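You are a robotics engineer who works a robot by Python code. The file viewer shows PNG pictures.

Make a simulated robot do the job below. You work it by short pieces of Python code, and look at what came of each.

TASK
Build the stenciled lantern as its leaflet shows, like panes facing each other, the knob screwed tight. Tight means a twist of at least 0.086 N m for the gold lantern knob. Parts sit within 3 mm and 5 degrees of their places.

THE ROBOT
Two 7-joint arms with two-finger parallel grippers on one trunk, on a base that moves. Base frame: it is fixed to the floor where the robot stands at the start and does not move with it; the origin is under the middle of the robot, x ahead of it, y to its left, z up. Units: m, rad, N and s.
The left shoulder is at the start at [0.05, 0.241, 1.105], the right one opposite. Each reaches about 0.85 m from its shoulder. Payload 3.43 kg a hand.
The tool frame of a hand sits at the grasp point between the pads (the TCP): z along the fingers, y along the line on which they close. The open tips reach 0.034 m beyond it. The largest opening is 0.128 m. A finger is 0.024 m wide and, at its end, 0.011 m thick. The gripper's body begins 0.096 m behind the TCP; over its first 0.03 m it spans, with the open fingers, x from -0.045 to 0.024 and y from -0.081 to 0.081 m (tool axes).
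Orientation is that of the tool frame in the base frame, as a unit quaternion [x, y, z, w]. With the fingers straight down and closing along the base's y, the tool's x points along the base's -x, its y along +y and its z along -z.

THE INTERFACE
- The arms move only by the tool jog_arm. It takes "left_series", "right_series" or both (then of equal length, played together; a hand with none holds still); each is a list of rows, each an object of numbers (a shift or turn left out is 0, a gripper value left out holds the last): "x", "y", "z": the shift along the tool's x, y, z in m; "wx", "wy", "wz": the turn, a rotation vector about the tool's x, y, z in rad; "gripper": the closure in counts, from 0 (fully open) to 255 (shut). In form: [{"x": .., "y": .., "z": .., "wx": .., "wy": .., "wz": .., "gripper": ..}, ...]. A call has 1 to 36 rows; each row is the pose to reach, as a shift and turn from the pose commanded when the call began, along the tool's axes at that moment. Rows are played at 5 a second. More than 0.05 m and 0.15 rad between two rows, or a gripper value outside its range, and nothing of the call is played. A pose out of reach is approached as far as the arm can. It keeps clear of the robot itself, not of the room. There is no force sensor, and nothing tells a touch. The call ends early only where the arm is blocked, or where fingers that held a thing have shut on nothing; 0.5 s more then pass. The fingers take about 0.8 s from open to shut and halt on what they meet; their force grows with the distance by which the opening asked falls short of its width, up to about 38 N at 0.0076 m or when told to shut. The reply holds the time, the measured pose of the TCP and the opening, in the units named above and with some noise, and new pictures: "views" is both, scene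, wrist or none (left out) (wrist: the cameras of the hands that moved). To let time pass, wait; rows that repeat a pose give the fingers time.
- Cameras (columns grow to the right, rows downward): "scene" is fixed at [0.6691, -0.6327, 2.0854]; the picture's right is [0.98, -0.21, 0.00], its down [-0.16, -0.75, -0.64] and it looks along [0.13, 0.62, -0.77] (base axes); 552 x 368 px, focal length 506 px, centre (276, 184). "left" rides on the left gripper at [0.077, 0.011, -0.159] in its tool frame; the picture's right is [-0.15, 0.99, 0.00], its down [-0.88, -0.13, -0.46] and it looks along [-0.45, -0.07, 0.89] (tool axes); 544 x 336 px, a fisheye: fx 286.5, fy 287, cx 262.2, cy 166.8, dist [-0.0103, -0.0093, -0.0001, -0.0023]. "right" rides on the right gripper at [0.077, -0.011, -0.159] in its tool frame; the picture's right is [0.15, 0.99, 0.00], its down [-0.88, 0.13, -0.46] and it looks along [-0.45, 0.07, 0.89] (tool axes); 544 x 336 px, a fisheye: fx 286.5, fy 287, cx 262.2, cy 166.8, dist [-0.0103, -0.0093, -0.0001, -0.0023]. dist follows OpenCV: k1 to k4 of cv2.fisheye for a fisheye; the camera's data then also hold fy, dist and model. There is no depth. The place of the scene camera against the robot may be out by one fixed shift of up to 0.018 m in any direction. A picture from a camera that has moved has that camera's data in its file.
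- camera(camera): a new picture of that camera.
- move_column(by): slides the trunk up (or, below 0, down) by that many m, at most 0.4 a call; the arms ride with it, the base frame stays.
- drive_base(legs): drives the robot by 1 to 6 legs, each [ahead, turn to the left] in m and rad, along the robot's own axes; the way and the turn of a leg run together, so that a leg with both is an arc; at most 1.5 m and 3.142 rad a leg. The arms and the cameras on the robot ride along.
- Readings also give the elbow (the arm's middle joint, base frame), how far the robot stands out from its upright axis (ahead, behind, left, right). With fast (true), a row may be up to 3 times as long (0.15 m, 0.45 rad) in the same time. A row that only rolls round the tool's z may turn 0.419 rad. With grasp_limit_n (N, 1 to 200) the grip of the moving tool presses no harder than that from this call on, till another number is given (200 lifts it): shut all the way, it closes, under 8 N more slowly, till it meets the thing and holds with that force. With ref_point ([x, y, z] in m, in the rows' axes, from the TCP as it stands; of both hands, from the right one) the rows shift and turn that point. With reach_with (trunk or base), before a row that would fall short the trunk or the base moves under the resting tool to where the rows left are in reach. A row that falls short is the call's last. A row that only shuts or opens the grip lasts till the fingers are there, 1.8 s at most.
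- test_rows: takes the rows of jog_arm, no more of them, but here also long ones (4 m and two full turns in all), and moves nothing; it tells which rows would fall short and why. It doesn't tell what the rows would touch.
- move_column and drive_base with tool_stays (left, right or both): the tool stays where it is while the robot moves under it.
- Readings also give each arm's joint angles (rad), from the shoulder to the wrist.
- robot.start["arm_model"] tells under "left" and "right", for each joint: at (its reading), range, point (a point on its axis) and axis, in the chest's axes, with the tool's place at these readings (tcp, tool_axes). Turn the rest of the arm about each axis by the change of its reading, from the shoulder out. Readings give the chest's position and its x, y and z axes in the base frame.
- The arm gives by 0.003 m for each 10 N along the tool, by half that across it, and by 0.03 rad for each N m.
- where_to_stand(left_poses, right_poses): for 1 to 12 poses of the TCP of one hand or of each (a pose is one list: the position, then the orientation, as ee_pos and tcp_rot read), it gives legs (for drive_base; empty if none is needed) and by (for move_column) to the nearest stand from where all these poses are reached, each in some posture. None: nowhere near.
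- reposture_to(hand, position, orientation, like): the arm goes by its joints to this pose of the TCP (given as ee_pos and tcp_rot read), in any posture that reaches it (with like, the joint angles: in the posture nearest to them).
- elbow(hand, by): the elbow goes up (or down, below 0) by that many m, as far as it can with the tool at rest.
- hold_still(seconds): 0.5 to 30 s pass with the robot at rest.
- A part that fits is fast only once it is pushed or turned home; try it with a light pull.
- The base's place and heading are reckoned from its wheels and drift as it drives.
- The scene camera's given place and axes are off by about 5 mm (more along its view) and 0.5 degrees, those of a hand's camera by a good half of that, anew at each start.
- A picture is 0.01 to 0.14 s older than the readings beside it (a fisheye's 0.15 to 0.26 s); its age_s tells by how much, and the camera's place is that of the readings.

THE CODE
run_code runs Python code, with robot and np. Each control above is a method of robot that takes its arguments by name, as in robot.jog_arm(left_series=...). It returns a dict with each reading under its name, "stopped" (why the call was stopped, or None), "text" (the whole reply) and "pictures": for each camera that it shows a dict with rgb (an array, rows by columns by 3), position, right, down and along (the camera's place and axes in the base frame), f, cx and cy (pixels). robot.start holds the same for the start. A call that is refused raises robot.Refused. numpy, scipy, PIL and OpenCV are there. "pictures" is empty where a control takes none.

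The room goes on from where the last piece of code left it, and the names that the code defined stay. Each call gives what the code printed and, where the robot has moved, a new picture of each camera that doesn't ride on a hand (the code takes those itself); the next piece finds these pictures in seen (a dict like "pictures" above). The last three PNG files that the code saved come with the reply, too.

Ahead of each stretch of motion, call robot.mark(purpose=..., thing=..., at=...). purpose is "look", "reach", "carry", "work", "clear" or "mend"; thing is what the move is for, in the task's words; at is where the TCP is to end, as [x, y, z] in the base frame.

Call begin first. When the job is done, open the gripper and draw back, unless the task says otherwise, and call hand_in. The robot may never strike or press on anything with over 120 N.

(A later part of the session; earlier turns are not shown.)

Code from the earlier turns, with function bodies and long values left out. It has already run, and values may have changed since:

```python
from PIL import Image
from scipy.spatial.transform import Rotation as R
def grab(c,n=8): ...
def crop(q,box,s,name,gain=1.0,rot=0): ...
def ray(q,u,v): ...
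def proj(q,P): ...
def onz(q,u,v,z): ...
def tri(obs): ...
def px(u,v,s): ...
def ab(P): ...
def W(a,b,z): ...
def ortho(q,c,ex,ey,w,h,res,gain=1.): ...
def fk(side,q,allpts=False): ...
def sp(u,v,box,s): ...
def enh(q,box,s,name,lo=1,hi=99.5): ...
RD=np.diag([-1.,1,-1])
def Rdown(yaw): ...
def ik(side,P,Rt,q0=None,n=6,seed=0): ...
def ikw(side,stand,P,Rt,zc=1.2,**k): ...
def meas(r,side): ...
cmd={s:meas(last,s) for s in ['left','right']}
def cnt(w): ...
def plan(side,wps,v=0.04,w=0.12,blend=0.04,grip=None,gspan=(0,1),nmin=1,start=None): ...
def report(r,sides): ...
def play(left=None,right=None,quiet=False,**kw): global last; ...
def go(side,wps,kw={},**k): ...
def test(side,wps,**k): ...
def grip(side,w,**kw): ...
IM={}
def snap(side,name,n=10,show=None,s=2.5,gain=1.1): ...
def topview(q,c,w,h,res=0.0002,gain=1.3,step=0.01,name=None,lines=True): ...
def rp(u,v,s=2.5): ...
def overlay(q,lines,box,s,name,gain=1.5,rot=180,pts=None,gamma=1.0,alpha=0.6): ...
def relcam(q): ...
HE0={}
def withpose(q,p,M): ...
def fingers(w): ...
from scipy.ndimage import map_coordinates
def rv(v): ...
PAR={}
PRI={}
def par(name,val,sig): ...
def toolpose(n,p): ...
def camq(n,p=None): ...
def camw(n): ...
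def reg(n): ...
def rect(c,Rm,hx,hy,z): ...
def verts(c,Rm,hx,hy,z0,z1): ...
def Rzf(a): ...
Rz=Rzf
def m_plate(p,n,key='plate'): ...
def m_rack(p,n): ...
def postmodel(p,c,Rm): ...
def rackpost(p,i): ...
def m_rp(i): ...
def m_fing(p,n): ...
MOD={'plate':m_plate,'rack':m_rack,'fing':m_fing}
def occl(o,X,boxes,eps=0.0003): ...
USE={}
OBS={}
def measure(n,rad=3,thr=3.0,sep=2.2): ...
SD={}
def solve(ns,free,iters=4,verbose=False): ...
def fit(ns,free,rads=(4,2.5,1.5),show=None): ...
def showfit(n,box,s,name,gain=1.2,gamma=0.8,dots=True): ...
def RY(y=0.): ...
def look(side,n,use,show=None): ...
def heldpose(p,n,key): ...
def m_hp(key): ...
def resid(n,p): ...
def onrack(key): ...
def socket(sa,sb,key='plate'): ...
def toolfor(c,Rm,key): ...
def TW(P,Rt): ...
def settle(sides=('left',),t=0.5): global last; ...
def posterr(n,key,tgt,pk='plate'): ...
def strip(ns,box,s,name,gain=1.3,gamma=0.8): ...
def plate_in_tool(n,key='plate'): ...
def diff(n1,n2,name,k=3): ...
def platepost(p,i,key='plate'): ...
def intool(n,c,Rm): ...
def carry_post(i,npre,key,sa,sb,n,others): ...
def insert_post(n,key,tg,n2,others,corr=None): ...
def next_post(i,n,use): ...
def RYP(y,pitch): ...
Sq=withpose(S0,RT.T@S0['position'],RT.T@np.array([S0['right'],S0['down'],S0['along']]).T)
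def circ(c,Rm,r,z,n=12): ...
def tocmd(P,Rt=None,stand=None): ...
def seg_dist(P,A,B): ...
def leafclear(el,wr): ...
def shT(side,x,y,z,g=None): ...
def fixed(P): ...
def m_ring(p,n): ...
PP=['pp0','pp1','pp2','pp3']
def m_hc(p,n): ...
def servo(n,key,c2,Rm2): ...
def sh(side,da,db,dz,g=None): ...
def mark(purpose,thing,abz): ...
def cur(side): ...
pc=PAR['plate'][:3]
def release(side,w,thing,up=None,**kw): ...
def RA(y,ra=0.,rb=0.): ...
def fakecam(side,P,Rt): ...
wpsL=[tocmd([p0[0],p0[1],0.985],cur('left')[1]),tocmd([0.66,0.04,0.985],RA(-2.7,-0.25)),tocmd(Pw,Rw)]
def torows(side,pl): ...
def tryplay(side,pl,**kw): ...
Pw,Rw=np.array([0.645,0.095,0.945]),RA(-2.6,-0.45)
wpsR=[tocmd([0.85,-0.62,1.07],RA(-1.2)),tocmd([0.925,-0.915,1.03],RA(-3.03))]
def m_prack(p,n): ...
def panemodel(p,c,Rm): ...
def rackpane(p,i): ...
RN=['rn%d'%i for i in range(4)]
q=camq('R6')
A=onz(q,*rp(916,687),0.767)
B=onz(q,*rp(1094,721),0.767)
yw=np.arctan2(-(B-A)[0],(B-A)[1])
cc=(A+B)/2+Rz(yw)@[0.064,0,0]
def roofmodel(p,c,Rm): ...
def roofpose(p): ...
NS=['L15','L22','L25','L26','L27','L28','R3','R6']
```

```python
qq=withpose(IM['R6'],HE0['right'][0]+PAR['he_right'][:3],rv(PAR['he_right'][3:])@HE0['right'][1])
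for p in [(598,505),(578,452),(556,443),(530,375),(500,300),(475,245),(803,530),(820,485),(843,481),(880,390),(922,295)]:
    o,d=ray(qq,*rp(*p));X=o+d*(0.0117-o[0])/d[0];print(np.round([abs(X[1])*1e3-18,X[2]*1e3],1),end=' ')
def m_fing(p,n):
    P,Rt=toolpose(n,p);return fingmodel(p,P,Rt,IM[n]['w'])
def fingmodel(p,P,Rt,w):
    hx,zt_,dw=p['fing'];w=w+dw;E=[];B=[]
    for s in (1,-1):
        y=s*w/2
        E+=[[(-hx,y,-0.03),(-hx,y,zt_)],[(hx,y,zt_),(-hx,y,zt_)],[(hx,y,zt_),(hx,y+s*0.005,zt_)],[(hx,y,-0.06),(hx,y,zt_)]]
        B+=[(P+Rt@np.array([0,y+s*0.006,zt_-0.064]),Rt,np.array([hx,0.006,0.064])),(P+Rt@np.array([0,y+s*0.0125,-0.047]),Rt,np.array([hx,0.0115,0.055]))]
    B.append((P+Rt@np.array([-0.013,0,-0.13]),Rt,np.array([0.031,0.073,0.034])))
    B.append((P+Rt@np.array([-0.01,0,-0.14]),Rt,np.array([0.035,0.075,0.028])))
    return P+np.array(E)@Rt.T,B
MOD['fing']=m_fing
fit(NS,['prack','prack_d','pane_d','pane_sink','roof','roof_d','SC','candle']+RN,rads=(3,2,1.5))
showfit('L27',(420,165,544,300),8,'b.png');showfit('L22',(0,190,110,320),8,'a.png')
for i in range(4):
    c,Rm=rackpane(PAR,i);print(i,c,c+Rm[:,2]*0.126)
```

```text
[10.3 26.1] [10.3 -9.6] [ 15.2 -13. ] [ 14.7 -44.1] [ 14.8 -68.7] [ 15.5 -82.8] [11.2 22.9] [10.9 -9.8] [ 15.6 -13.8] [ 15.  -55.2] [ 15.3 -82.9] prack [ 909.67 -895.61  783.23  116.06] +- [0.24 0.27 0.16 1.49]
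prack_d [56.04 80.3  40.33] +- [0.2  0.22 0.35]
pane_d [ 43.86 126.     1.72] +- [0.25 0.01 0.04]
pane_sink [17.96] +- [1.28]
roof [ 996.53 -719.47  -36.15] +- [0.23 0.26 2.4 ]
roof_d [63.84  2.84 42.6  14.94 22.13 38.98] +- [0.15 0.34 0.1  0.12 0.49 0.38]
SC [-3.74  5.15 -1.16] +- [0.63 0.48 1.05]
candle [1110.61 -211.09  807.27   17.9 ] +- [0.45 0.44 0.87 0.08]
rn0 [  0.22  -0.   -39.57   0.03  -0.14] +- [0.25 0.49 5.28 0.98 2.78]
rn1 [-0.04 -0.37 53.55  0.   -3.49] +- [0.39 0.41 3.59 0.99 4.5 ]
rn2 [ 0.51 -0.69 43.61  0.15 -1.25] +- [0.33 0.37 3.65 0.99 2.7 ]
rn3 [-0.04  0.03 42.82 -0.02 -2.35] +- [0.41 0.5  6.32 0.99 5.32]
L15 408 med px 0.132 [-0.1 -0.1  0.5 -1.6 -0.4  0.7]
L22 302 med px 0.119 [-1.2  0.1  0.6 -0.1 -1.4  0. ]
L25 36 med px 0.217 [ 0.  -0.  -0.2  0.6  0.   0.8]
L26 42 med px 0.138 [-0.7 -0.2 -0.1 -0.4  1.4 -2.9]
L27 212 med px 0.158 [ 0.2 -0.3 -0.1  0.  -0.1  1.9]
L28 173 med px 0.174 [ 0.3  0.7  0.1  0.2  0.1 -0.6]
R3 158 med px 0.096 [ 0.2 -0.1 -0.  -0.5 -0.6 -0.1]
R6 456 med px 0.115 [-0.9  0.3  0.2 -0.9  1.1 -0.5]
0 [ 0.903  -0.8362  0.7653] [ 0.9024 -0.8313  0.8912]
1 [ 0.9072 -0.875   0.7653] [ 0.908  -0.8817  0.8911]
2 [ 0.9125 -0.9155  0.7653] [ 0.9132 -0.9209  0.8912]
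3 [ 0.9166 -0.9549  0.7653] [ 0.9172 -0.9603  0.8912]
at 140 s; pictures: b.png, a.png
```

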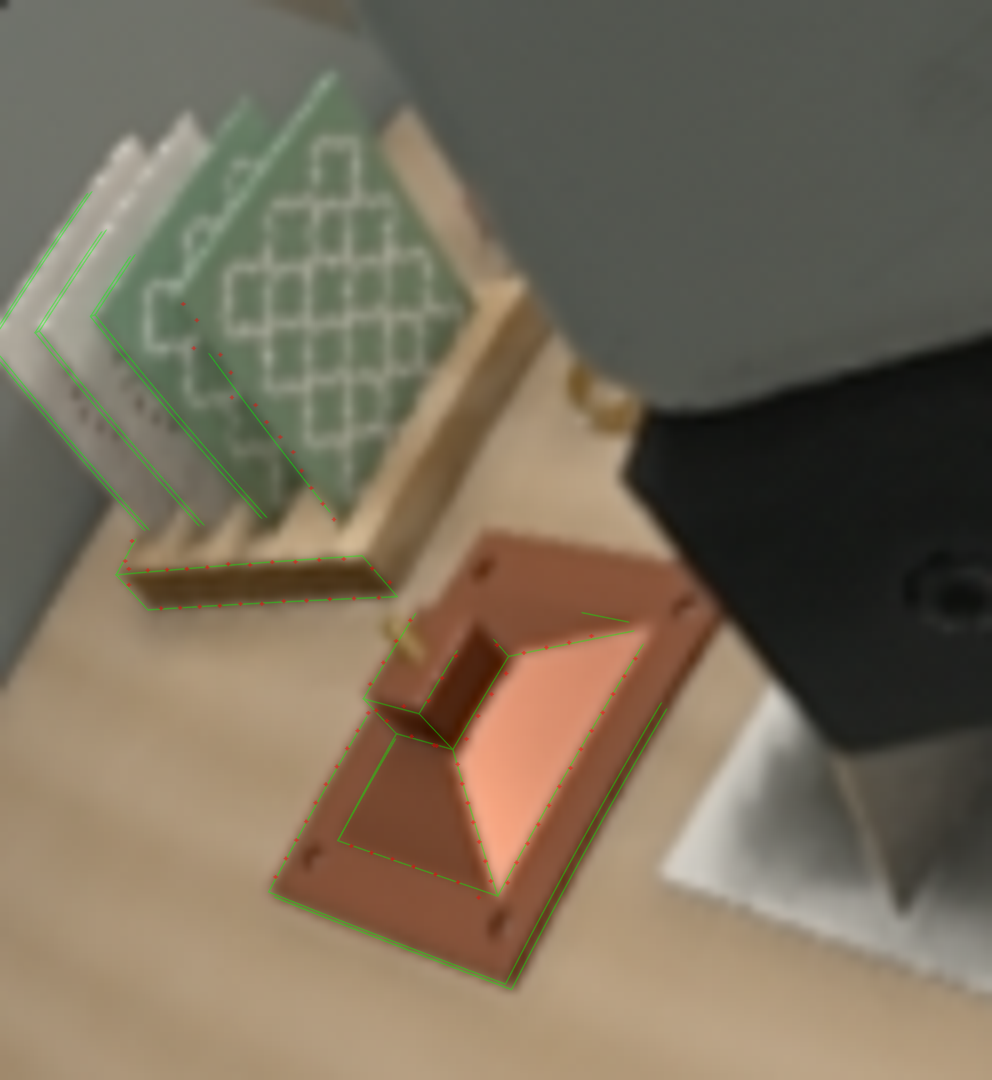

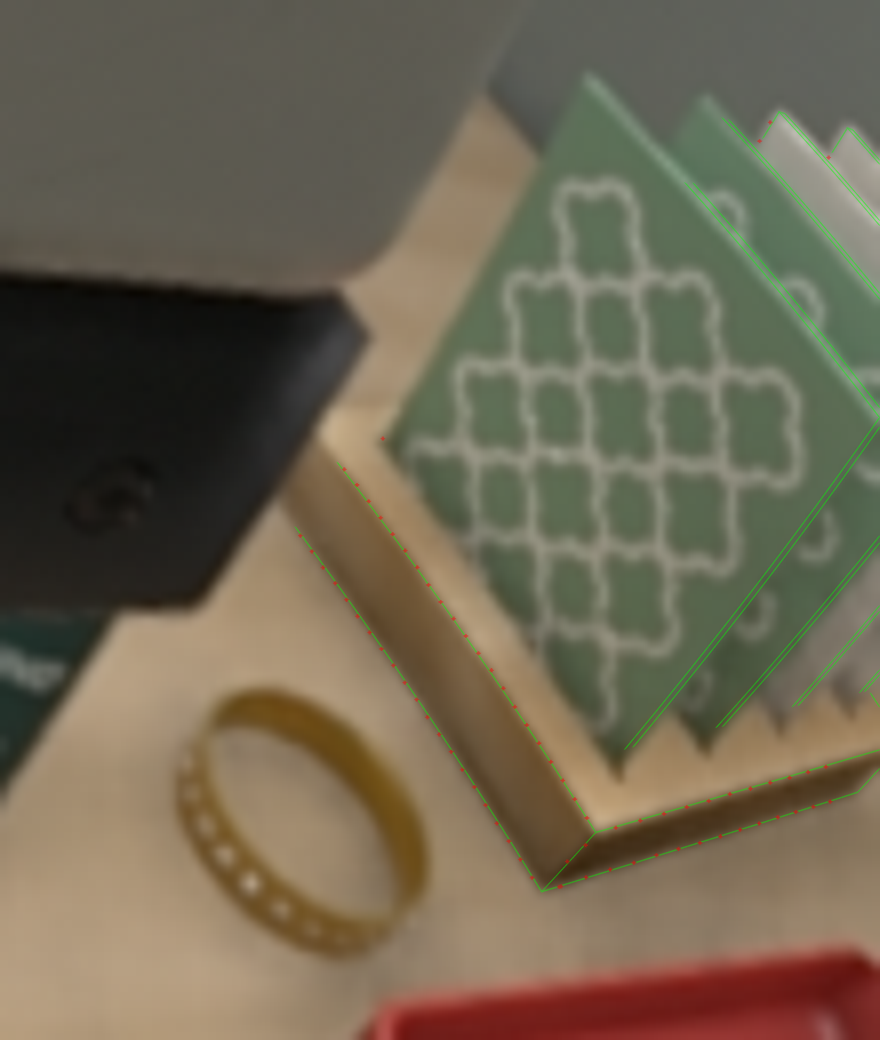

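```python
def fingmodel(p,P,Rt,w):
    hx,zt_,dw=p['fing'];w=w+dw;E=[];B=[]
    for s in (1,-1):
        y=s*w/2
        E+=[[(-hx,y,-0.03),(-hx,y,zt_)],[(hx,y,zt_),(-hx,y,zt_)],[(hx,y,zt_),(hx,y+s*0.005,zt_)],[(hx,y,-0.06),(hx,y,zt_)]]
        B+=[(P+Rt@np.array([0,y+s*0.006,zt_-0.064]),Rt,np.array([hx,0.006,0.064])),(P+Rt@np.array([0,y+s*0.009,-0.055]),Rt,np.array([hx,0.008,0.045]))]
    B.append((P+Rt@np.array([-0.013,0,-0.13]),Rt,np.array([0.030,0.069,0.034])))
    B.append((P+Rt@np.array([-0.011,0,-0.14]),Rt,np.array([0.034,0.066,0.026])))
    return P+np.array(E)@Rt.T,B
def slot(i):
    c,Rm=rackpane(PAR,i);return c+Rm[:,2]*0.009
def pane_reach(i,n,use,pre=[]):
    s=slot(i);Rt=RA(PAR['prack'][3]-np.pi);g=np.r_[s[:2],0.866]
    mark('reach','white pane' if i>1 else 'green pane',g)
    pl=plan('right',pre+[tocmd(np.r_[s[:2],0.975],Rt),tocmd(np.r_[s[:2],0.935],Rt)],v=0.04 if pre else 0.025,w=0.14,blend=0.03,grip=0.024,gspan=(0,0.5))
    pl+=plan('right',[tocmd(g,Rt)],start=pl[-1][:2],v=0.018)
    tryplay('right',pl,quiet=True);settle(['right'])
    look('right',n,use,'a.png')
pane_reach(2,'R7',['fing','prack','roof']+RN)
NS.append('R7')
fit(NS+['R0','R1','R2','R4'],['he_right','prack','prack_d','pane_d','pane_sink','roof','roof_d']+RN,rads=(3,2,1.5))
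intool('R7',slot(2),Rz(PAR['prack'][3]-np.pi))
showfit('R7',(100,0,380,230),5,'b.png',gain=1.0)
```

```text
right t 143.1 stopped None abz [ 0.9382 -0.8953  0.8658] err mm [-1.5 -0.8 -0.2] rot err mrad [ 1.3 -2.5 -7. ] grip 0.0233 
   q [1.428, 2.009, -1.887, 1.201, -1.34, 1.18, -0.3] elbow [ 0.6656 -0.8347  1.2092] chest z 1.2017
he_right [-1.16  0.5  -2.04 -0.26 -0.34 -1.27] +- [0.08 0.08 0.1  0.34 0.5  0.38]
prack [ 909.57 -895.7   783.16  114.2 ] +- [0.16 0.21 0.14 1.3 ]
prack_d [55.88 79.99 40.19] +- [0.1  0.14 0.31]
pane_d [ 44.54 126.     1.5 ] +- [0.12 0.01 0.02]
pane_sink [18.56] +- [0.36]
roof [ 996.51 -719.67  -34.91] +- [0.18 0.2  1.39]
roof_d [63.82  3.37 42.7  14.85 21.97 39.4 ] +- [0.09 0.21 0.07 0.1  0.32 0.27]
rn0 [  0.33  -0.03 -43.82   0.13  -1.53] +- [0.2  0.46 2.39 0.97 1.94]
rn1 [-0.08 -0.42 51.2   0.11 -1.83] +- [0.24 0.28 2.1  0.98 2.56]
rn2 [ 0.31 -0.37 47.81  0.18 -0.77] +- [0.2  0.25 1.77 0.97 1.73]
rn3 [ 0.11 -0.1  45.49  0.03 -4.44] +- [0.22 0.49 4.83 0.98 2.69]
L15 414 med px 0.134 [-0.1 -0.1  0.6 -1.7 -0.5  0.6]
L22 332 med px 0.113 [-1.2  0.1  0.7 -0.2 -1.7  0.1]
L25 52 med px 0.164 [-0.   0.  -0.1  0.4  0.1  0.2]
L26 53 med px 0.133 [-0.7 -0.2  0.  -0.5  1.4 -3.4]
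L27 241 med px 0.144 [ 0.3 -0.2  0.1 -0.7  0.2  2.3]
L28 204 med px 0.174 [ 0.3  0.7  0.3 -0.3  0.   0.2]
R3 158 med px 0.091 [ 0.1 -0.1 -0.1 -0.4 -0.3  0.1]
R6 447 med px 0.15 [-0.9  0.2  0.  -0.2  0.8 -0.6]
R7 389 med px 0.122 [ 0.1  0.6  0.3 -0.7 -0.3 -0.3]
R0 201 med px 0.124 [-0.1  0.1  0.1  0.3 -0.6  0.4]
R1 192 med px 0.127 [ 0.1 -0.   0.1 -0.  -0.6 -0.1]
R2 217 med px 0.12 [ 0.1  0.   0.  -0.4 -0.3 -0.3]
R4 270 med px 0.127 [-0.1 -0.1 -0.2 -0.9 -0.2  0.3]
bottom in tool [ 0.88 -0.1  92.12] rot [ 0.1 -3.2 -5.8]
at 143 s; pictures: scene, a.png, b.png
```

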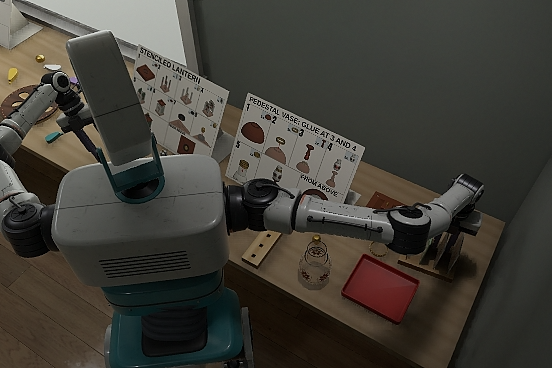

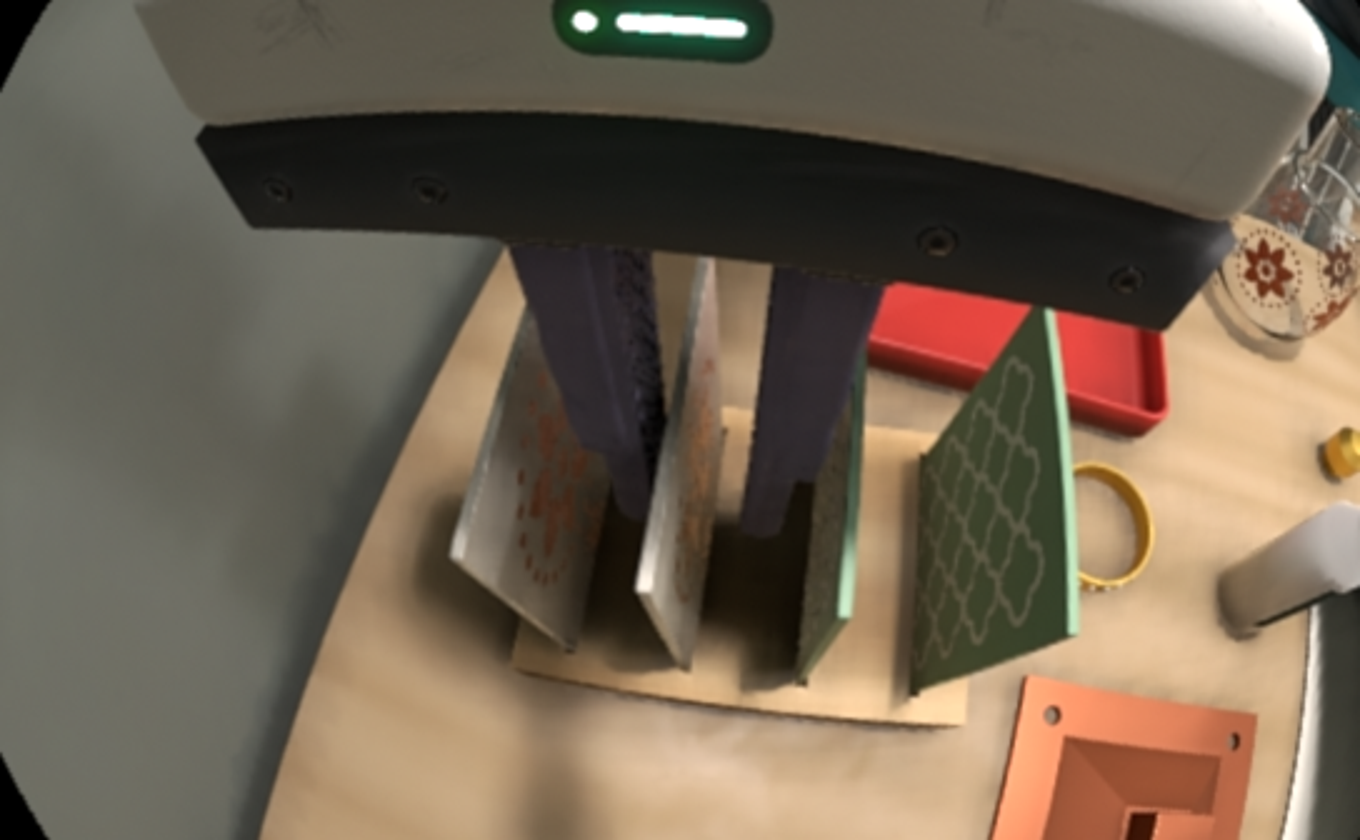

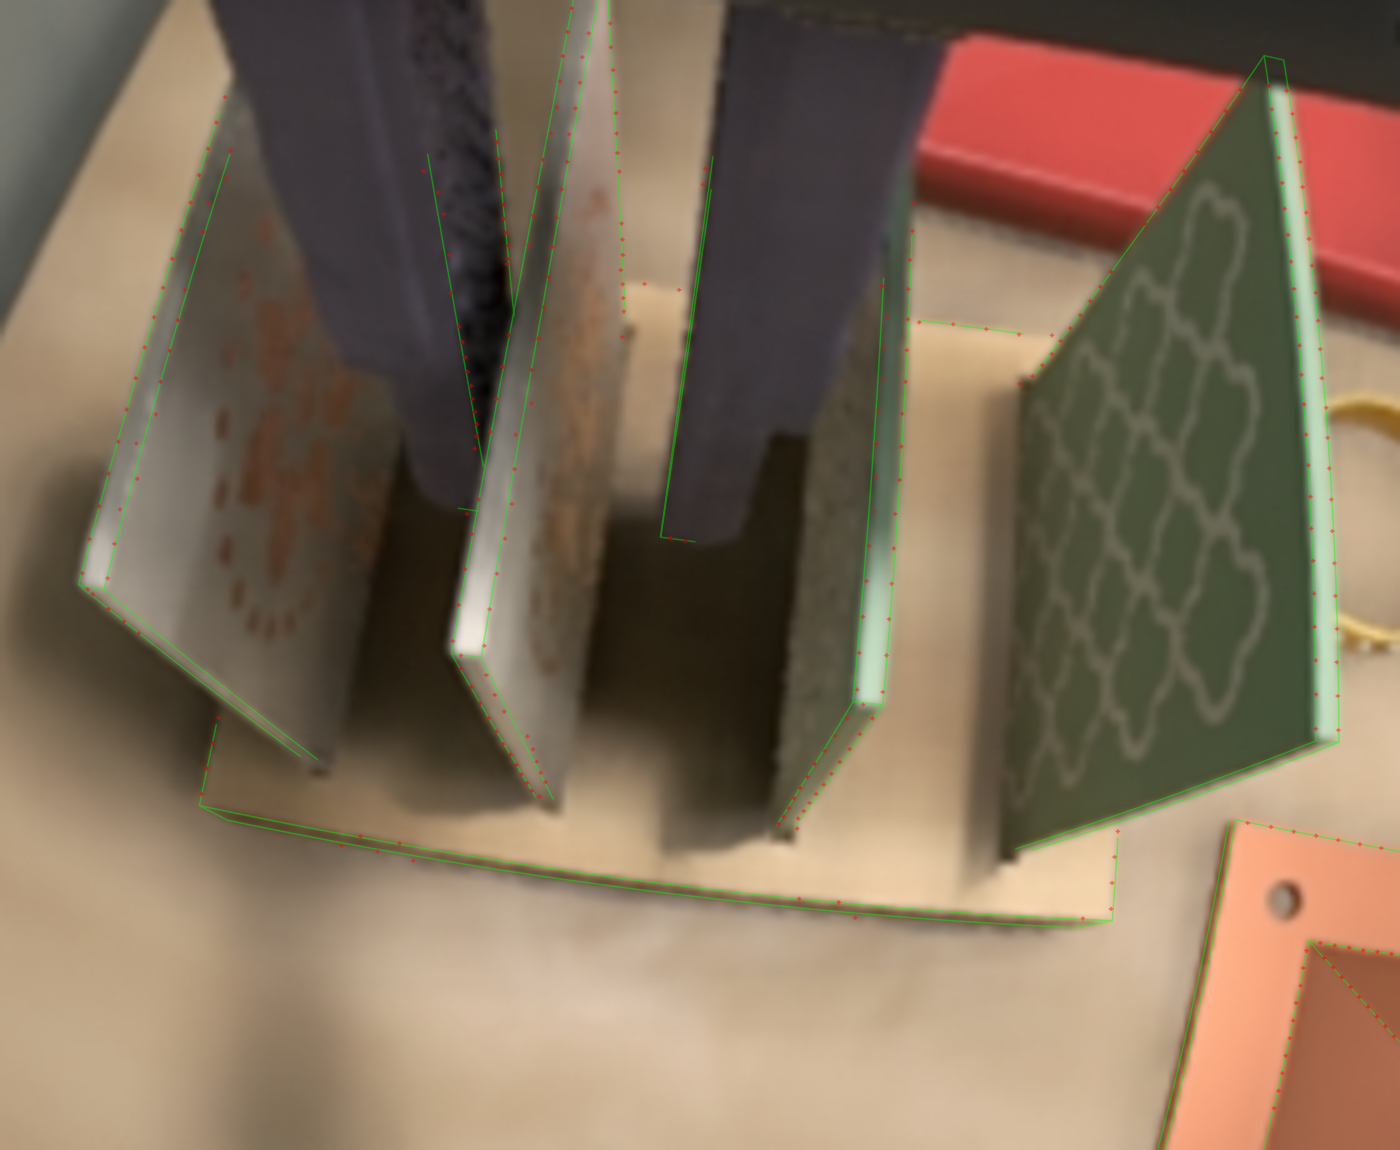

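```python
def m_hn(key): return lambda p,n: panemodel(p,*heldpose(p,n,key))
def m_hn2(key,nr): return lambda p,n: panemodel(p,*heldpose(p,nr,key))
def m_fing2(nr): return lambda p,n: fingmodel(p,*toolpose(nr,p),IM[nr]['w'])
def posttop(i,p=None):
    p=p or PAR;c,Rm=platepost(p,i);return c+Rm[:,2]*p['post_d'][1]
def sidepose(i,j):
    """pane frame at the mouth: x from post j to post i (i is on the camera's side)"""
    A,B=posttop(i),posttop(j);d=A-B;return (A+B)/2,Rz(np.arctan2(d[1],d[0]))
def pane_carry(i,npre,key,ij,yawmid,hover=0.017):
    P,Rt=toolpose(npre,PAR);c,Rm=rackpane(PAR,i);x=Rt.T@(c-P);ry=R.from_matrix(Rt.T@Rz(PAR['prack'][3]-np.pi)@RD).as_rotvec()[1]
    par(key,[x[0],0,x[2],0,ry,0],np.array([.001,.0004,.0007,.003,.01,.003]));MOD[key]=m_hn(key)
    r=grip('right',0.0,grasp_limit_n=25)
    if r['right_grip_width']<0.0008: raise RuntimeError('empty?')
    c,Rm=sidepose(*ij);P,Rt=toolfor(c+[0,0,hover],Rm,key);p0,R0_=cur('right')
    mark('carry','white pane' if i>1 else 'green pane',P-[0,0,hover+0.128])
    pl=plan('right',[tocmd([p0[0],p0[1],0.895],R0_)],v=0.012)
    pl+=plan('right',[tocmd([p0[0],p0[1],1.045],R0_),tocmd([0.84,-0.64,1.048],RA(yawmid[0])),tocmd([0.79,-0.38,1.048],RA(yawmid[1])),tocmd(np.r_[P[:2],1.048],Rt)],start=pl[-1][:2],v=0.04,w=0.14,blend=0.025)
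    pl+=plan('right',[tocmd(P,Rt)],start=pl[-1][:2],v=0.008)
    print(len(pl))
    tryplay('right',pl,quiet=True);settle(['right'])
pane_carry(2,'R7','hn2',(1,0),(-3.06,-3.1))
look('right','R8',{'fing':[],'hn2':None,'plate':None,'candle2':None,'washer':None,'rack':None,**{k:None for k in PP}},'a.png')
look('left','L36',{'fing':None,'plate':None,'washer':None,'candle2':None,**{k:None for k in PP}},'b.png')
```

```text
right t 144.4 stopped None abz [ 0.9382 -0.8955  0.8658] err mm [-1.5 -0.9 -0.2] rot err mrad [ 1.3 -2.5 -7. ] grip 0.0026 
   q [1.428, 2.009, -1.887, 1.201, -1.34, 1.18, -0.3] elbow [ 0.6638 -0.8347  1.2095] chest z 1.2017
49
Traceback (most recent call last):
  File "code62", line 22, in <module>
    pane_carry(2,'R7','hn2',(1,0),(-3.06,-3.1))
    ~~~~~~~~~~^^^^^^^^^^^^^^^^^^^^^^^^^^^^^^^^^
  File "code62", line 21, in pane_carry
    tryplay('right',pl,quiet=True);settle(['right'])
    ~~~~~~~^^^^^^^^^^^^^^^^^^^^^^^
  File "code57", line 13, in tryplay
    t=robot.test_rows(**{side+'_series':torows(side,pl)})['text']
      ~~~~~~~~~~~~~~~^^^^^^^^^^^^^^^^^^^^^^^^^^^^^^^^^^^^
Refused: the rows must be a list of 1 to 36 entries
at 144 s; pictures: scene
```

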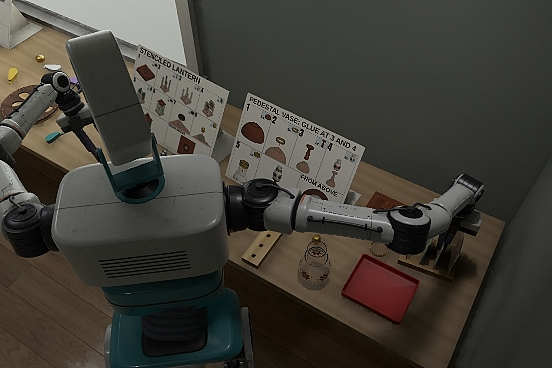

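```python
def pane_grip(i,npre,key):
    P,Rt=toolpose(npre,PAR);c,Rm=rackpane(PAR,i);x=Rt.T@(c-P);ry=R.from_matrix(Rt.T@Rz(PAR['prack'][3]-np.pi)@RD).as_rotvec()[1]
    par(key,[x[0],0,x[2],0,ry,0],np.array([.001,.0004,.0007,.003,.01,.003]));MOD[key]=m_hn(key)
    r=grip('right',0.0,grasp_limit_n=25)
    if r['right_grip_width']<0.0008: raise RuntimeError('empty?')
def pane_carry(i,key,ij,yawmid,hover=0.017):
    c,Rm=sidepose(*ij);P,Rt=toolfor(c+[0,0,hover],Rm,key);p0,R0_=cur('right')
    mark('carry','white pane' if i>1 else 'green pane',P-[0,0,hover+0.128])
    pl=plan('right',[tocmd([p0[0],p0[1],0.892],R0_)],v=0.013)
    pl+=plan('right',[tocmd([p0[0],p0[1],1.045],R0_),tocmd([0.84,-0.64,1.046],RA(yawmid[0])),tocmd([0.79,-0.38,1.046],RA(yawmid[1])),tocmd(np.r_[P[:2],1.046],Rt)],start=pl[-1][:2],v=0.04,w=0.14,blend=0.025)
    pl+=plan('right',[tocmd(P,Rt)],start=pl[-1][:2],v=0.008)
    print(len(pl))
    tryplay('right',pl,quiet=True);settle(['right'])
pane_carry(2,'hn2',(0,1),(-3.06,-3.1))
look('right','R8',{'fing':[],'hn2':None,'plate':None,'candle2':None,'washer':None,'rack':None,**{k:None for k in PP}},'a.png')
look('left','L36',{'fing':None,'plate':None,'washer':None,'candle2':None,**{k:None for k in PP}},'b.png')
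```

```text
32
right t 151.6 stopped None abz [ 0.6903 -0.1347  1.0296] err mm [ 0.8  0.6 -1.9] rot err mrad [ 2.1 -2.   0.8] grip 0.0026 
   q [1.616, 0.286, -1.422, 1.709, -1.511, 1.724, 2.121] elbow [ 0.8318 -0.3946  1.2195] chest z 1.2026
at 152 s; pictures: scene, a.png, b.png
```

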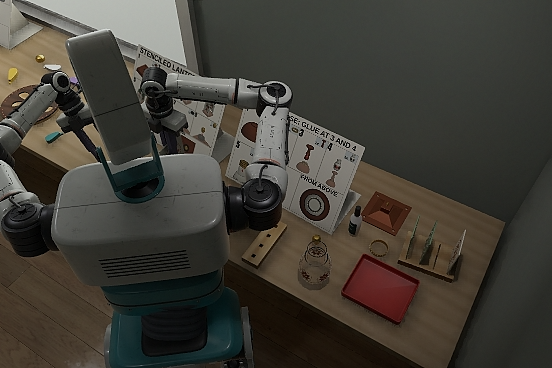

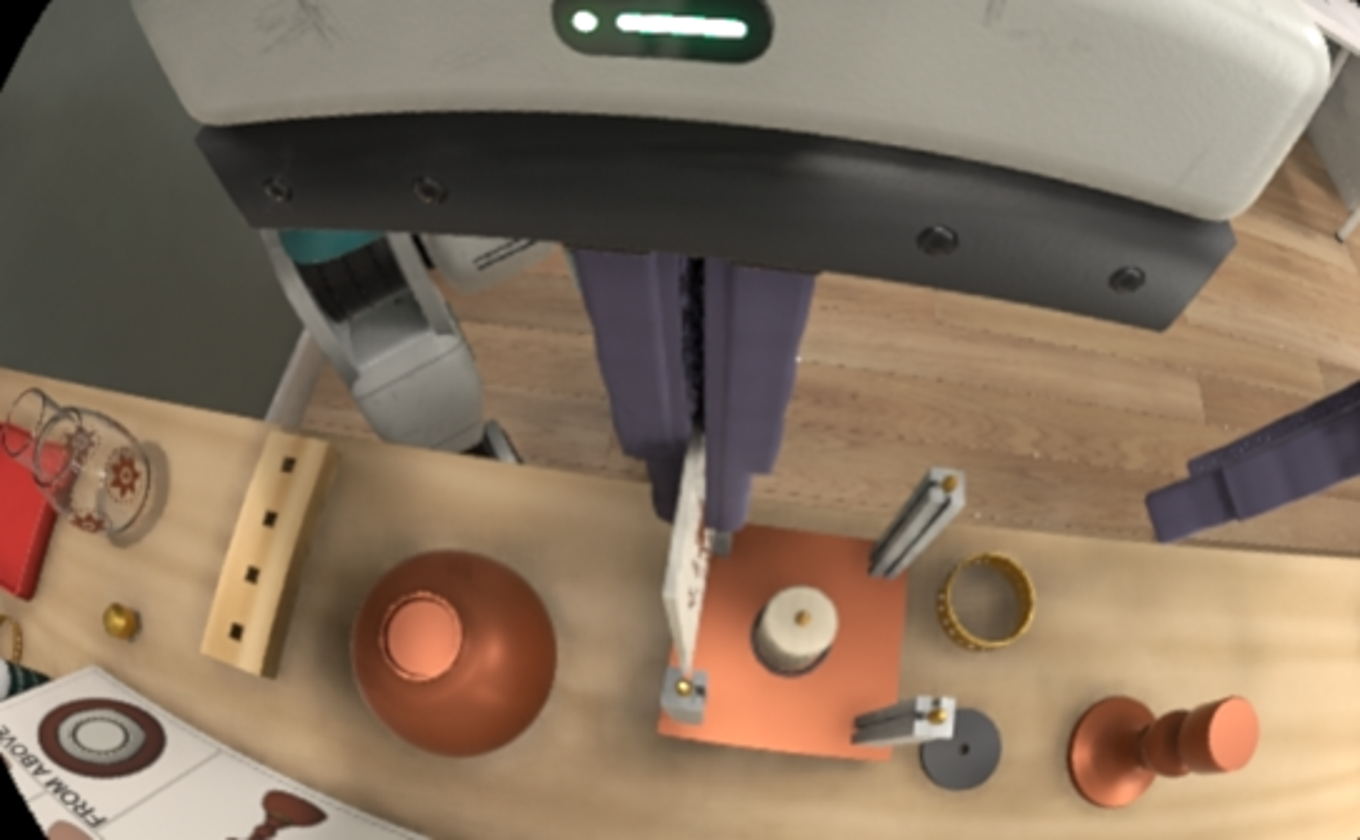

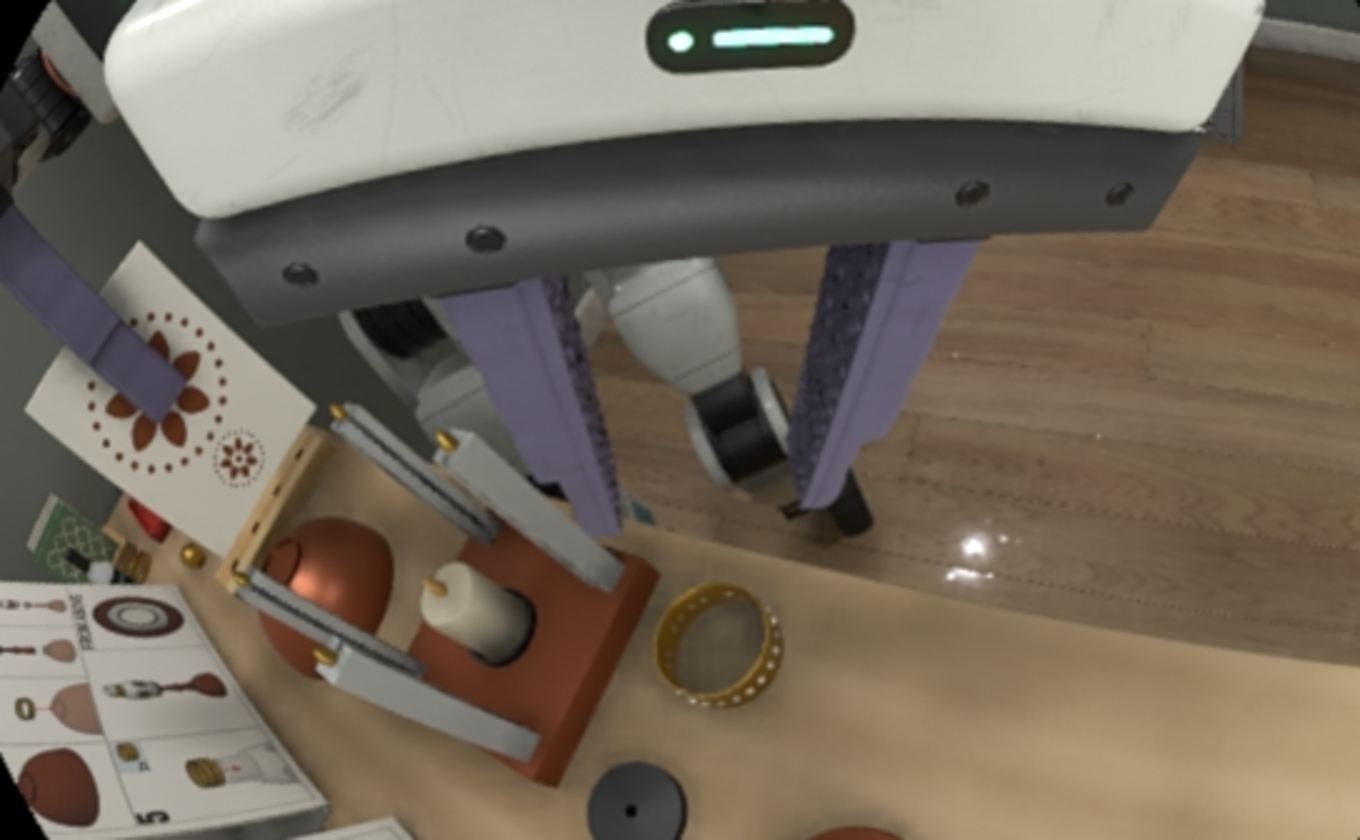

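```python
DEP={};SIL={}
def solve(ns,free,iters=4,verbose=False):
    free=list(free)+['d_'+n for n in ns];idx=[(k,i) for k in free for i in range(len(PAR[k]))]
    for it in range(iters):
        H=np.diag([1/PRI[k][1][i]**2 for k,i in idx]);g=np.array([(PAR[k][i]-PRI[k][0][i])/PRI[k][1][i]**2 for k,i in idx])
        for n in ns:
            class Rec(dict):
                def __getitem__(s,k): used.add(k);return dict.__getitem__(s,k)
            used=set();r0=resid(n,Rec(PAR));J=np.zeros((len(r0),len(idx)))
            for c,(k,i) in enumerate(idx):
                if k not in used: continue
                PAR[k][i]+=1e-6;J[:,c]=(resid(n,PAR)-r0)/1e-6;PAR[k][i]-=1e-6
            w=1/(1+r0**2);H+=J.T@(J*w[:,None]);g+=J.T@(w*r0)
        dx=-np.linalg.solve(H,g)
        for (k,i),d in zip(idx,dx): PAR[k][i]+=d
    sd=np.sqrt(np.diag(np.linalg.inv(H)))
    for k in free: SD[k]=np.array([s for (kk,i),s in zip(idx,sd) if kk==k])
def silhouette(o,box):
    c,Rm,h=box;x=Rm.T@(o-c)
    side=[x[1]<-h[1],x[0]>h[0],x[1]>h[1],x[0]<-h[0]];bot=x[2]<-h[2];top=x[2]>h[2]
    return [k for k in range(4) if side[k]!=bot]+[4+k for k in range(4) if side[k]!=top]+[8+k for k in range(4) if side[k]!=side[k-1]]
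def measure(n,rad=3,thr=3.0,sep=2.2):
    q=camq(n);boxes=[];Es={};sil={}
    for m in USE[n]:
        E,B=MOD[m](PAR,n);Es[m]=E;boxes+=B
        if m[:2] in ('hn','sn','rn'): sil[m]=silhouette(q['position'],B[0])
    cand=[]
    for m,E in Es.items():
        for k,(A,B) in enumerate(E):
            uv=proj(q,[A,B]);L=np.linalg.norm(uv[0]-uv[1])
            if L<3.5: continue
            mg=min(0.45,2/L);ts=np.linspace(mg,1-mg,max(1,min(24,int((L-4)/2.5)+1)))
            X=A+ts[:,None]*(B-A);u=proj(q,X);tg=proj(q,X+1e-3*(B-A))-u;tg/=np.linalg.norm(tg,axis=1)[:,None]
            ok=~occl(q['position'],X,boxes,eps=0.0001)&(u[:,0]>5)&(u[:,0]<538)&(u[:,1]>5)&(u[:,1]<330)&(np.hypot(u[:,0]-262,u[:,1]-167)<295)
            for j in np.where(ok)[0]: cand.append((m,k,ts[j],u[j],tg[j]))
    U=np.array([c[3] for c in cand]);TG=np.array([c[4] for c in cand]);ids=np.array([hash((c[0],c[1])) for c in cand]);mids=np.array([hash(c[0]) for c in cand])
    out={};ss=np.arange(-rad-1,rad+1.01,0.25)
    for i,(m,k,t,u,tg) in enumerate(cand):
        sel=USE[n][m]
        if sel is not None and k not in sel: continue
        nr=np.array([-tg[1],tg[0]]);D=U-u
        near=(ids!=ids[i])&(np.abs(D@tg)<3)&(np.abs(TG@tg)>0.9)
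        if m in sil and k in sil[m]: near&=(mids!=mids[i])|(np.abs(D@nr)>sep)
        dn=np.abs(D@nr)[near].min() if near.any() else 99
        if dn<sep: continue
        pr=np.mean([np.stack([map_coordinates(q['rgb'][...,c],(u+e*tg+ss[:,None]*nr).T[::-1],order=1) for c in range(3)],1) for e in (-.8,0,.8)],0)
        g=np.linalg.norm(pr[6:]-pr[:-6],axis=1)/1.5;s2=ss[3:-3]
        pk=[j for j in range(1,len(g)-1) if g[j]>=g[j-1] and g[j]>=g[j+1] and g[j]>thr and abs(s2[j])<min(rad,dn*0.5)]
        if not pk: continue
        j=max(pk,key=lambda j:g[j]*np.exp(-0.5*(s2[j]/rad)**2))
        lo,hi=max(0,j-3),min(len(g),j+4);wv=np.maximum(g[lo:hi]-0.7*g[j],0);s0=(wv*s2[lo:hi]).sum()/wv.sum()
        out.setdefault(m,[]).append((k,t,*(u+s0*nr),*nr,min(1,g[j]/15)))
    OBS[n]={m:np.array(v) for m,v in out.items()}
def link(nl,nr,key,model=None):
    model=model or panemodel
    MOD[key+'@'+nr]=lambda p,n: model(p,*heldpose(p,nr,key));MOD['fing@'+nr]=m_fing2(nr)
    USE[nl][key+'@'+nr]=None;USE[nl]['fing@'+nr]=[]
    for n in (nl,nr): PRI['d_'+n]=(np.zeros(6),np.r_[[0.0008]*3,[0.0015]*3])
link('L36','R8','hn2')
PRI['pane_d']=(PAR['pane_d'].copy(),np.array([.0005,.004,.0001]));PRI['hn2'][1][2]=0.004
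fit(['R8','L36','L32','L34'],['hn2','pane_d']+PP,rads=(4,3,2,1.5))
def paneerr(n,key,ij):
    c,Rm=heldpose(PAR,n,key);c2,R2_=sidepose(*ij);w=PAR['pane_d'][0]
    e=R2_.T@(c-c2);rr=R.from_matrix(R2_.T@Rm).as_rotvec()
    print('pane off: along %.2f across %.2f (ends %.2f %.2f) above %.2f | rot mrad'%(e[0]*1e3,e[1]*1e3,(e[1]+rr[2]*w)*1e3,(e[1]-rr[2]*w)*1e3,e[2]*1e3),np.round(rr*1e3,1),'| table axes',np.round((c-c2)*1e3,2),'span',round(np.linalg.norm(posttop(ij[0])-posttop(ij[1]))*1e3,2))
    return (c-c2)*1e3,rr
paneerr('R8','hn2',(0,1))
showfit('L36',(280,20,544,250),5,'a.png',gain=1.0);showfit('R8',(140,20,300,170),8,'b.png',gain=1.0)
```

```text
hn2 [ 0.48 -0.44 99.64  4.39 -1.86 -0.62] +- [0.16 0.1  0.29 0.83 1.5  2.08]
pane_d [ 45.4  125.52   1.32] +- [0.08 0.19 0.04]
pp0 [  0.23   0.11   0.72  -1.24  -4.71 -21.99] +- [0.22 0.14 0.34 3.55 2.69 9.68]
pp1 [ 0.18  0.14  1.51 -3.88  1.39 -1.93] +- [0.08 0.09 0.17 0.96 0.76 2.54]
pp2 [  0.27  -0.04   0.69   2.89   0.52 -12.01] +- [0.07 0.07 0.13 0.77 0.71 2.01]
pp3 [  0.07   0.25   0.36   2.7   -1.61 -13.79] +- [0.13 0.13 0.21 1.52 1.67 7.39]
R8 300 med px 0.128 [ 0.6 -1.3  0.9 -0.1  0.7  0.1]
L36 450 med px 0.11 [ 0.5  0.   1.4  1.1 -0.1  0.2]
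L32 412 med px 0.116 [-0.3 -0.7  0.1  0.  -0.4 -1.4]
L34 419 med px 0.102 [-0.1 -0.2  0.5  0.4 -0.7  0.6]
pane off: along -0.97 across 0.32 (ends 0.46 0.18) above 17.04 | rot mrad [-6.6  2.7  3. ] | table axes [ 0.96 -0.34 17.04] span 100.68
at 152 s; pictures: a.png, b.png
```

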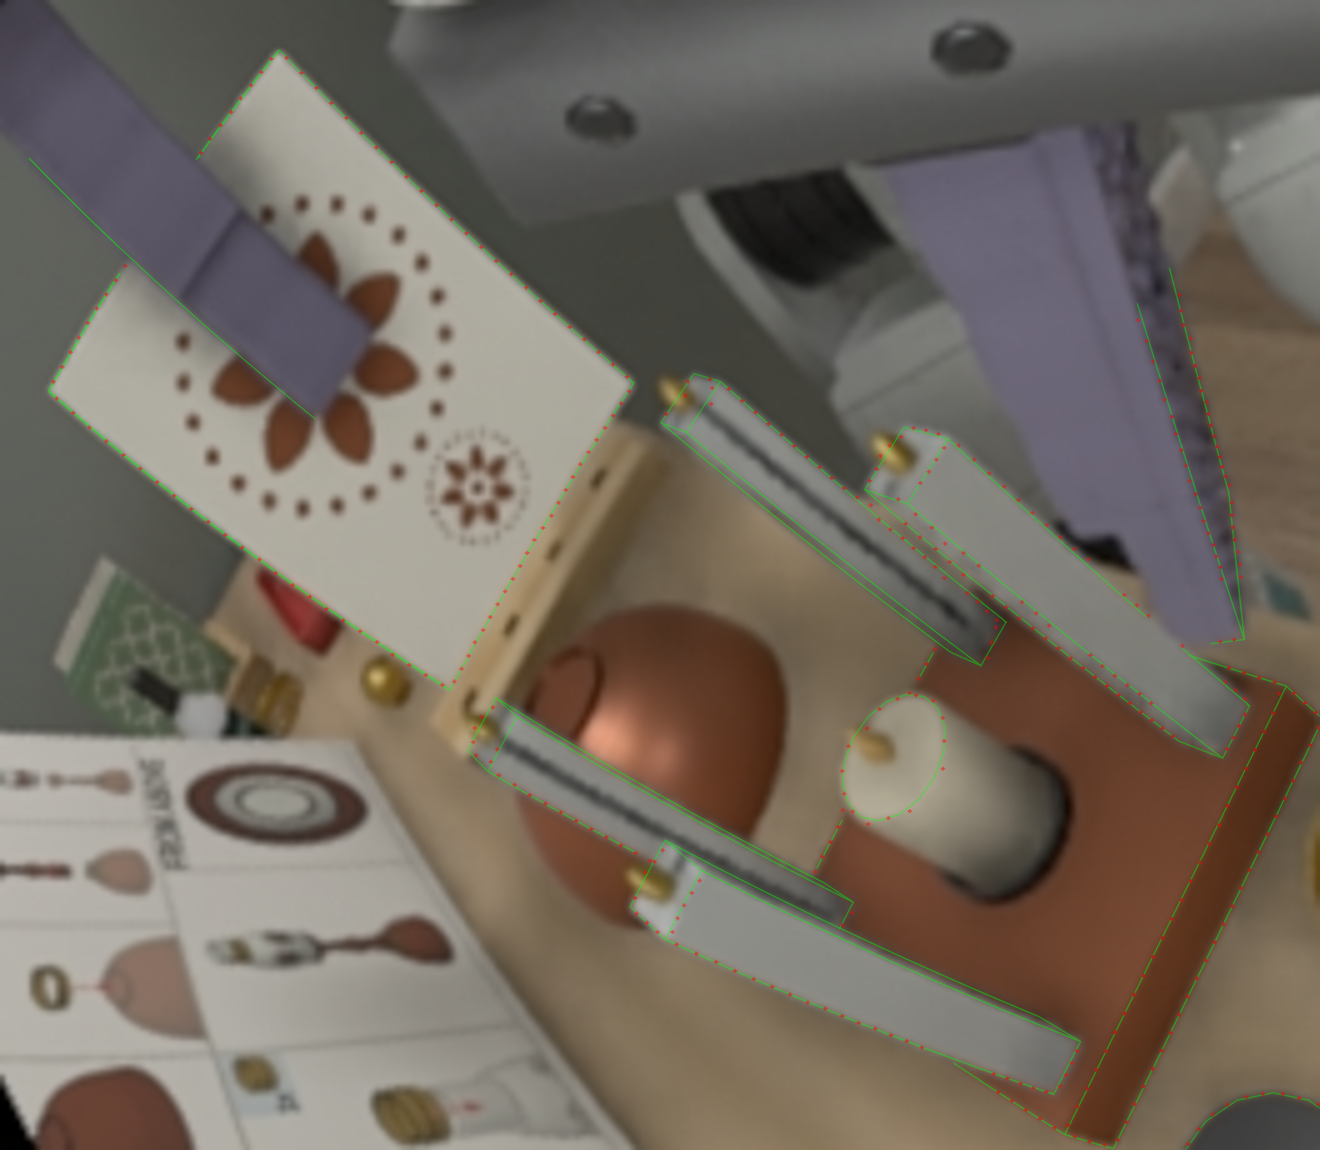

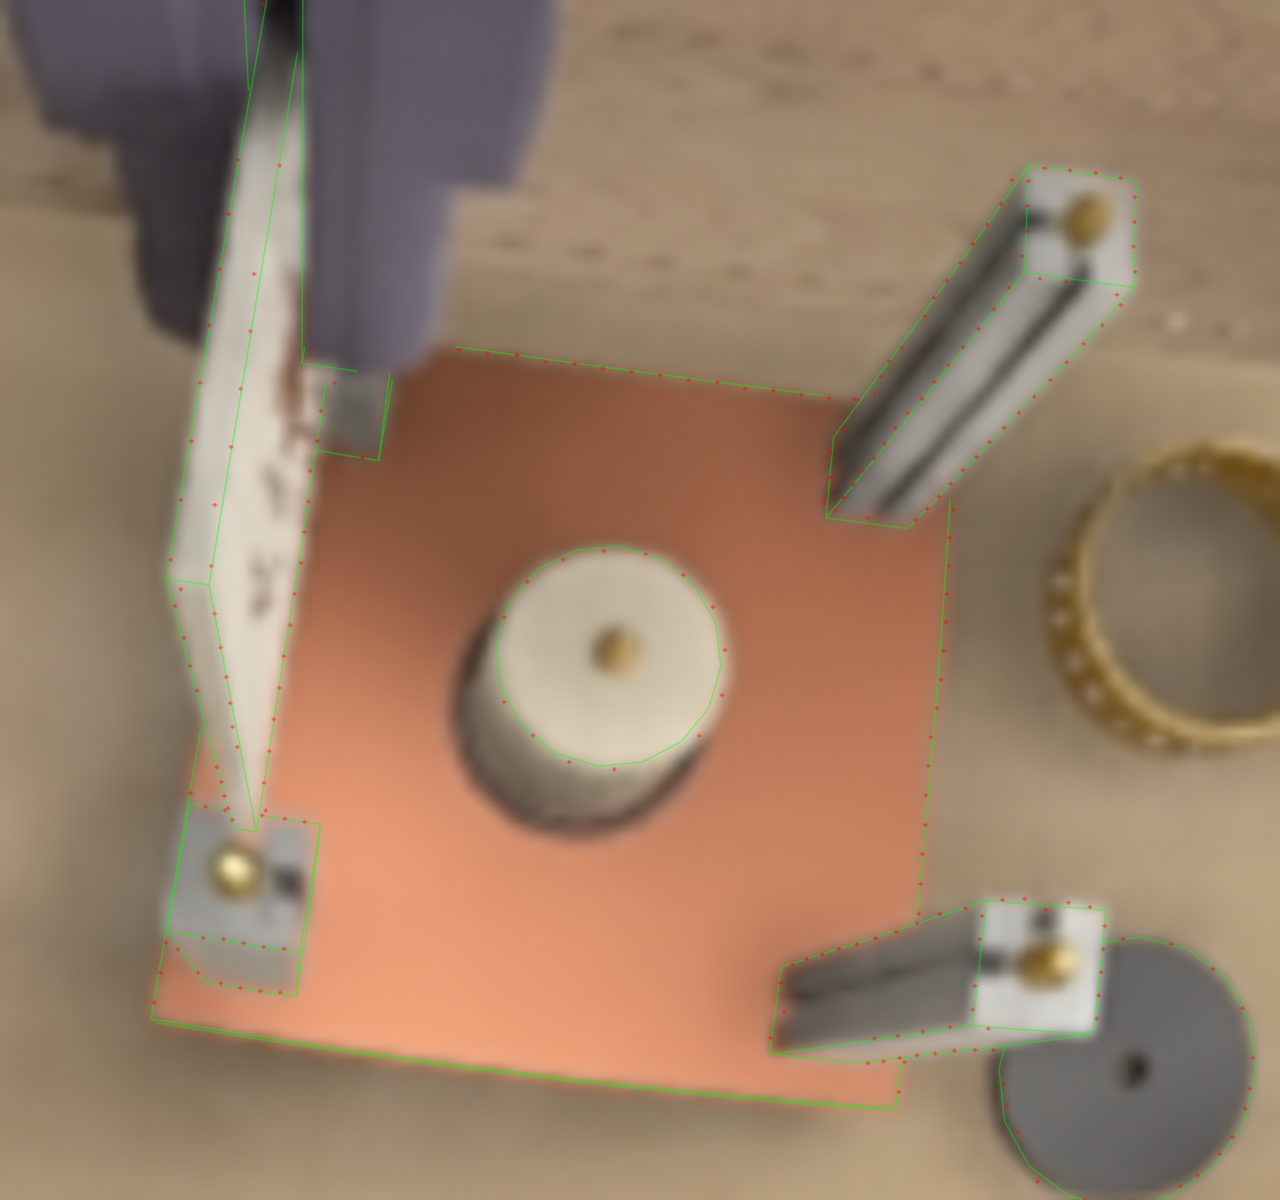

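```python
cntr=[40]
SETP=[]
def look2(key,extraR={},extraL={},model=None):
    cntr[0]+=1;nr,nl='R%d'%cntr[0],'L%d'%cntr[0]
    look('right',nr,{'fing':[],key:None,'plate':None,'candle2':None,'washer':None,**{k:None for k in PP+SETP},**extraR})
    look('left',nl,{'fing':[],'plate':None,'washer':None,'candle2':None,**{k:None for k in PP+SETP},**extraL})
    link(nl,nr,key,model);return nr,nl
def zoom2(nr,nl,ij,name='a.png',lines=True):
    ims=[]
    for n,i in [(nr,ij[1]),(nl,ij[1]),(nl,ij[0])]:
        u,v=np.round(proj(camq(n),posttop(i))[0]).astype(int);box=(u-22,v-22,u+22,v+22)
        ims.append(np.concatenate([overlay(IM[n],[],box,11,None,gain=1.15,gamma=0.9),showfit(n,box,11,None,gain=1.15,gamma=0.9,dots=False)],0))
    Image.fromarray(np.concatenate(ims,1)).save(name)
e,rr=paneerr('R8','hn2',(0,1))
play(right=[sh('right',-e[0],-e[1],-z) for z in (2,6,10,12.5,13.5)],quiet=True);settle(['right'])
nr,nl=look2('hn2');fit([nr,nl,'R8','L36','L32','L34'],['hn2']+PP,rads=(3,1.5),show=['hn2']);e,rr=paneerr(nr,'hn2',(0,1));zoom2(nr,nl,(0,1))
```

```text
pane off: along -0.97 across 0.32 (ends 0.46 0.18) above 17.04 | rot mrad [-6.6  2.7  3. ] | table axes [ 0.96 -0.34 17.04] span 100.68
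right t 153.6 stopped None abz [ 0.6893 -0.1348  1.015 ] err mm [ 0.7  0.2 -3. ] rot err mrad [ 2.1 -2.   0.8] grip 0.0026 
   q [1.592, 0.286, -1.442, 1.716, -1.536, 1.702, 2.121] elbow [ 0.8349 -0.394   1.2107] chest z 1.2026
hn2 [ 0.48 -0.43 99.67  4.5  -1.78 -1.35] +- [0.12 0.07 0.22 0.55 1.08 1.66]
R41 256 med px 0.161 [ 1.1 -0.6  0.9 -1.2  0.8  0.4]
L41 355 med px 0.097 [ 0.4  0.1  1.4  0.8 -0.2  0.3]
R8 301 med px 0.131 [ 0.6 -1.3  0.8 -0.2  0.5  0.1]
L36 450 med px 0.108 [ 0.5  0.   1.2  0.8 -0.3  0.2]
L32 411 med px 0.124 [-0.3 -0.7  0.1  0.1 -0.6 -1.5]
L34 417 med px 0.112 [-0.2 -0.2  0.5  0.5 -0.8  0.5]
pane off: along -0.78 across -0.36 (ends -0.09 -0.64) above 2.66 | rot mrad [-5.5  2.5  6.1] | table axes [0.79 0.35 2.66] span 100.65
at 154 s; pictures: scene, a.png
```

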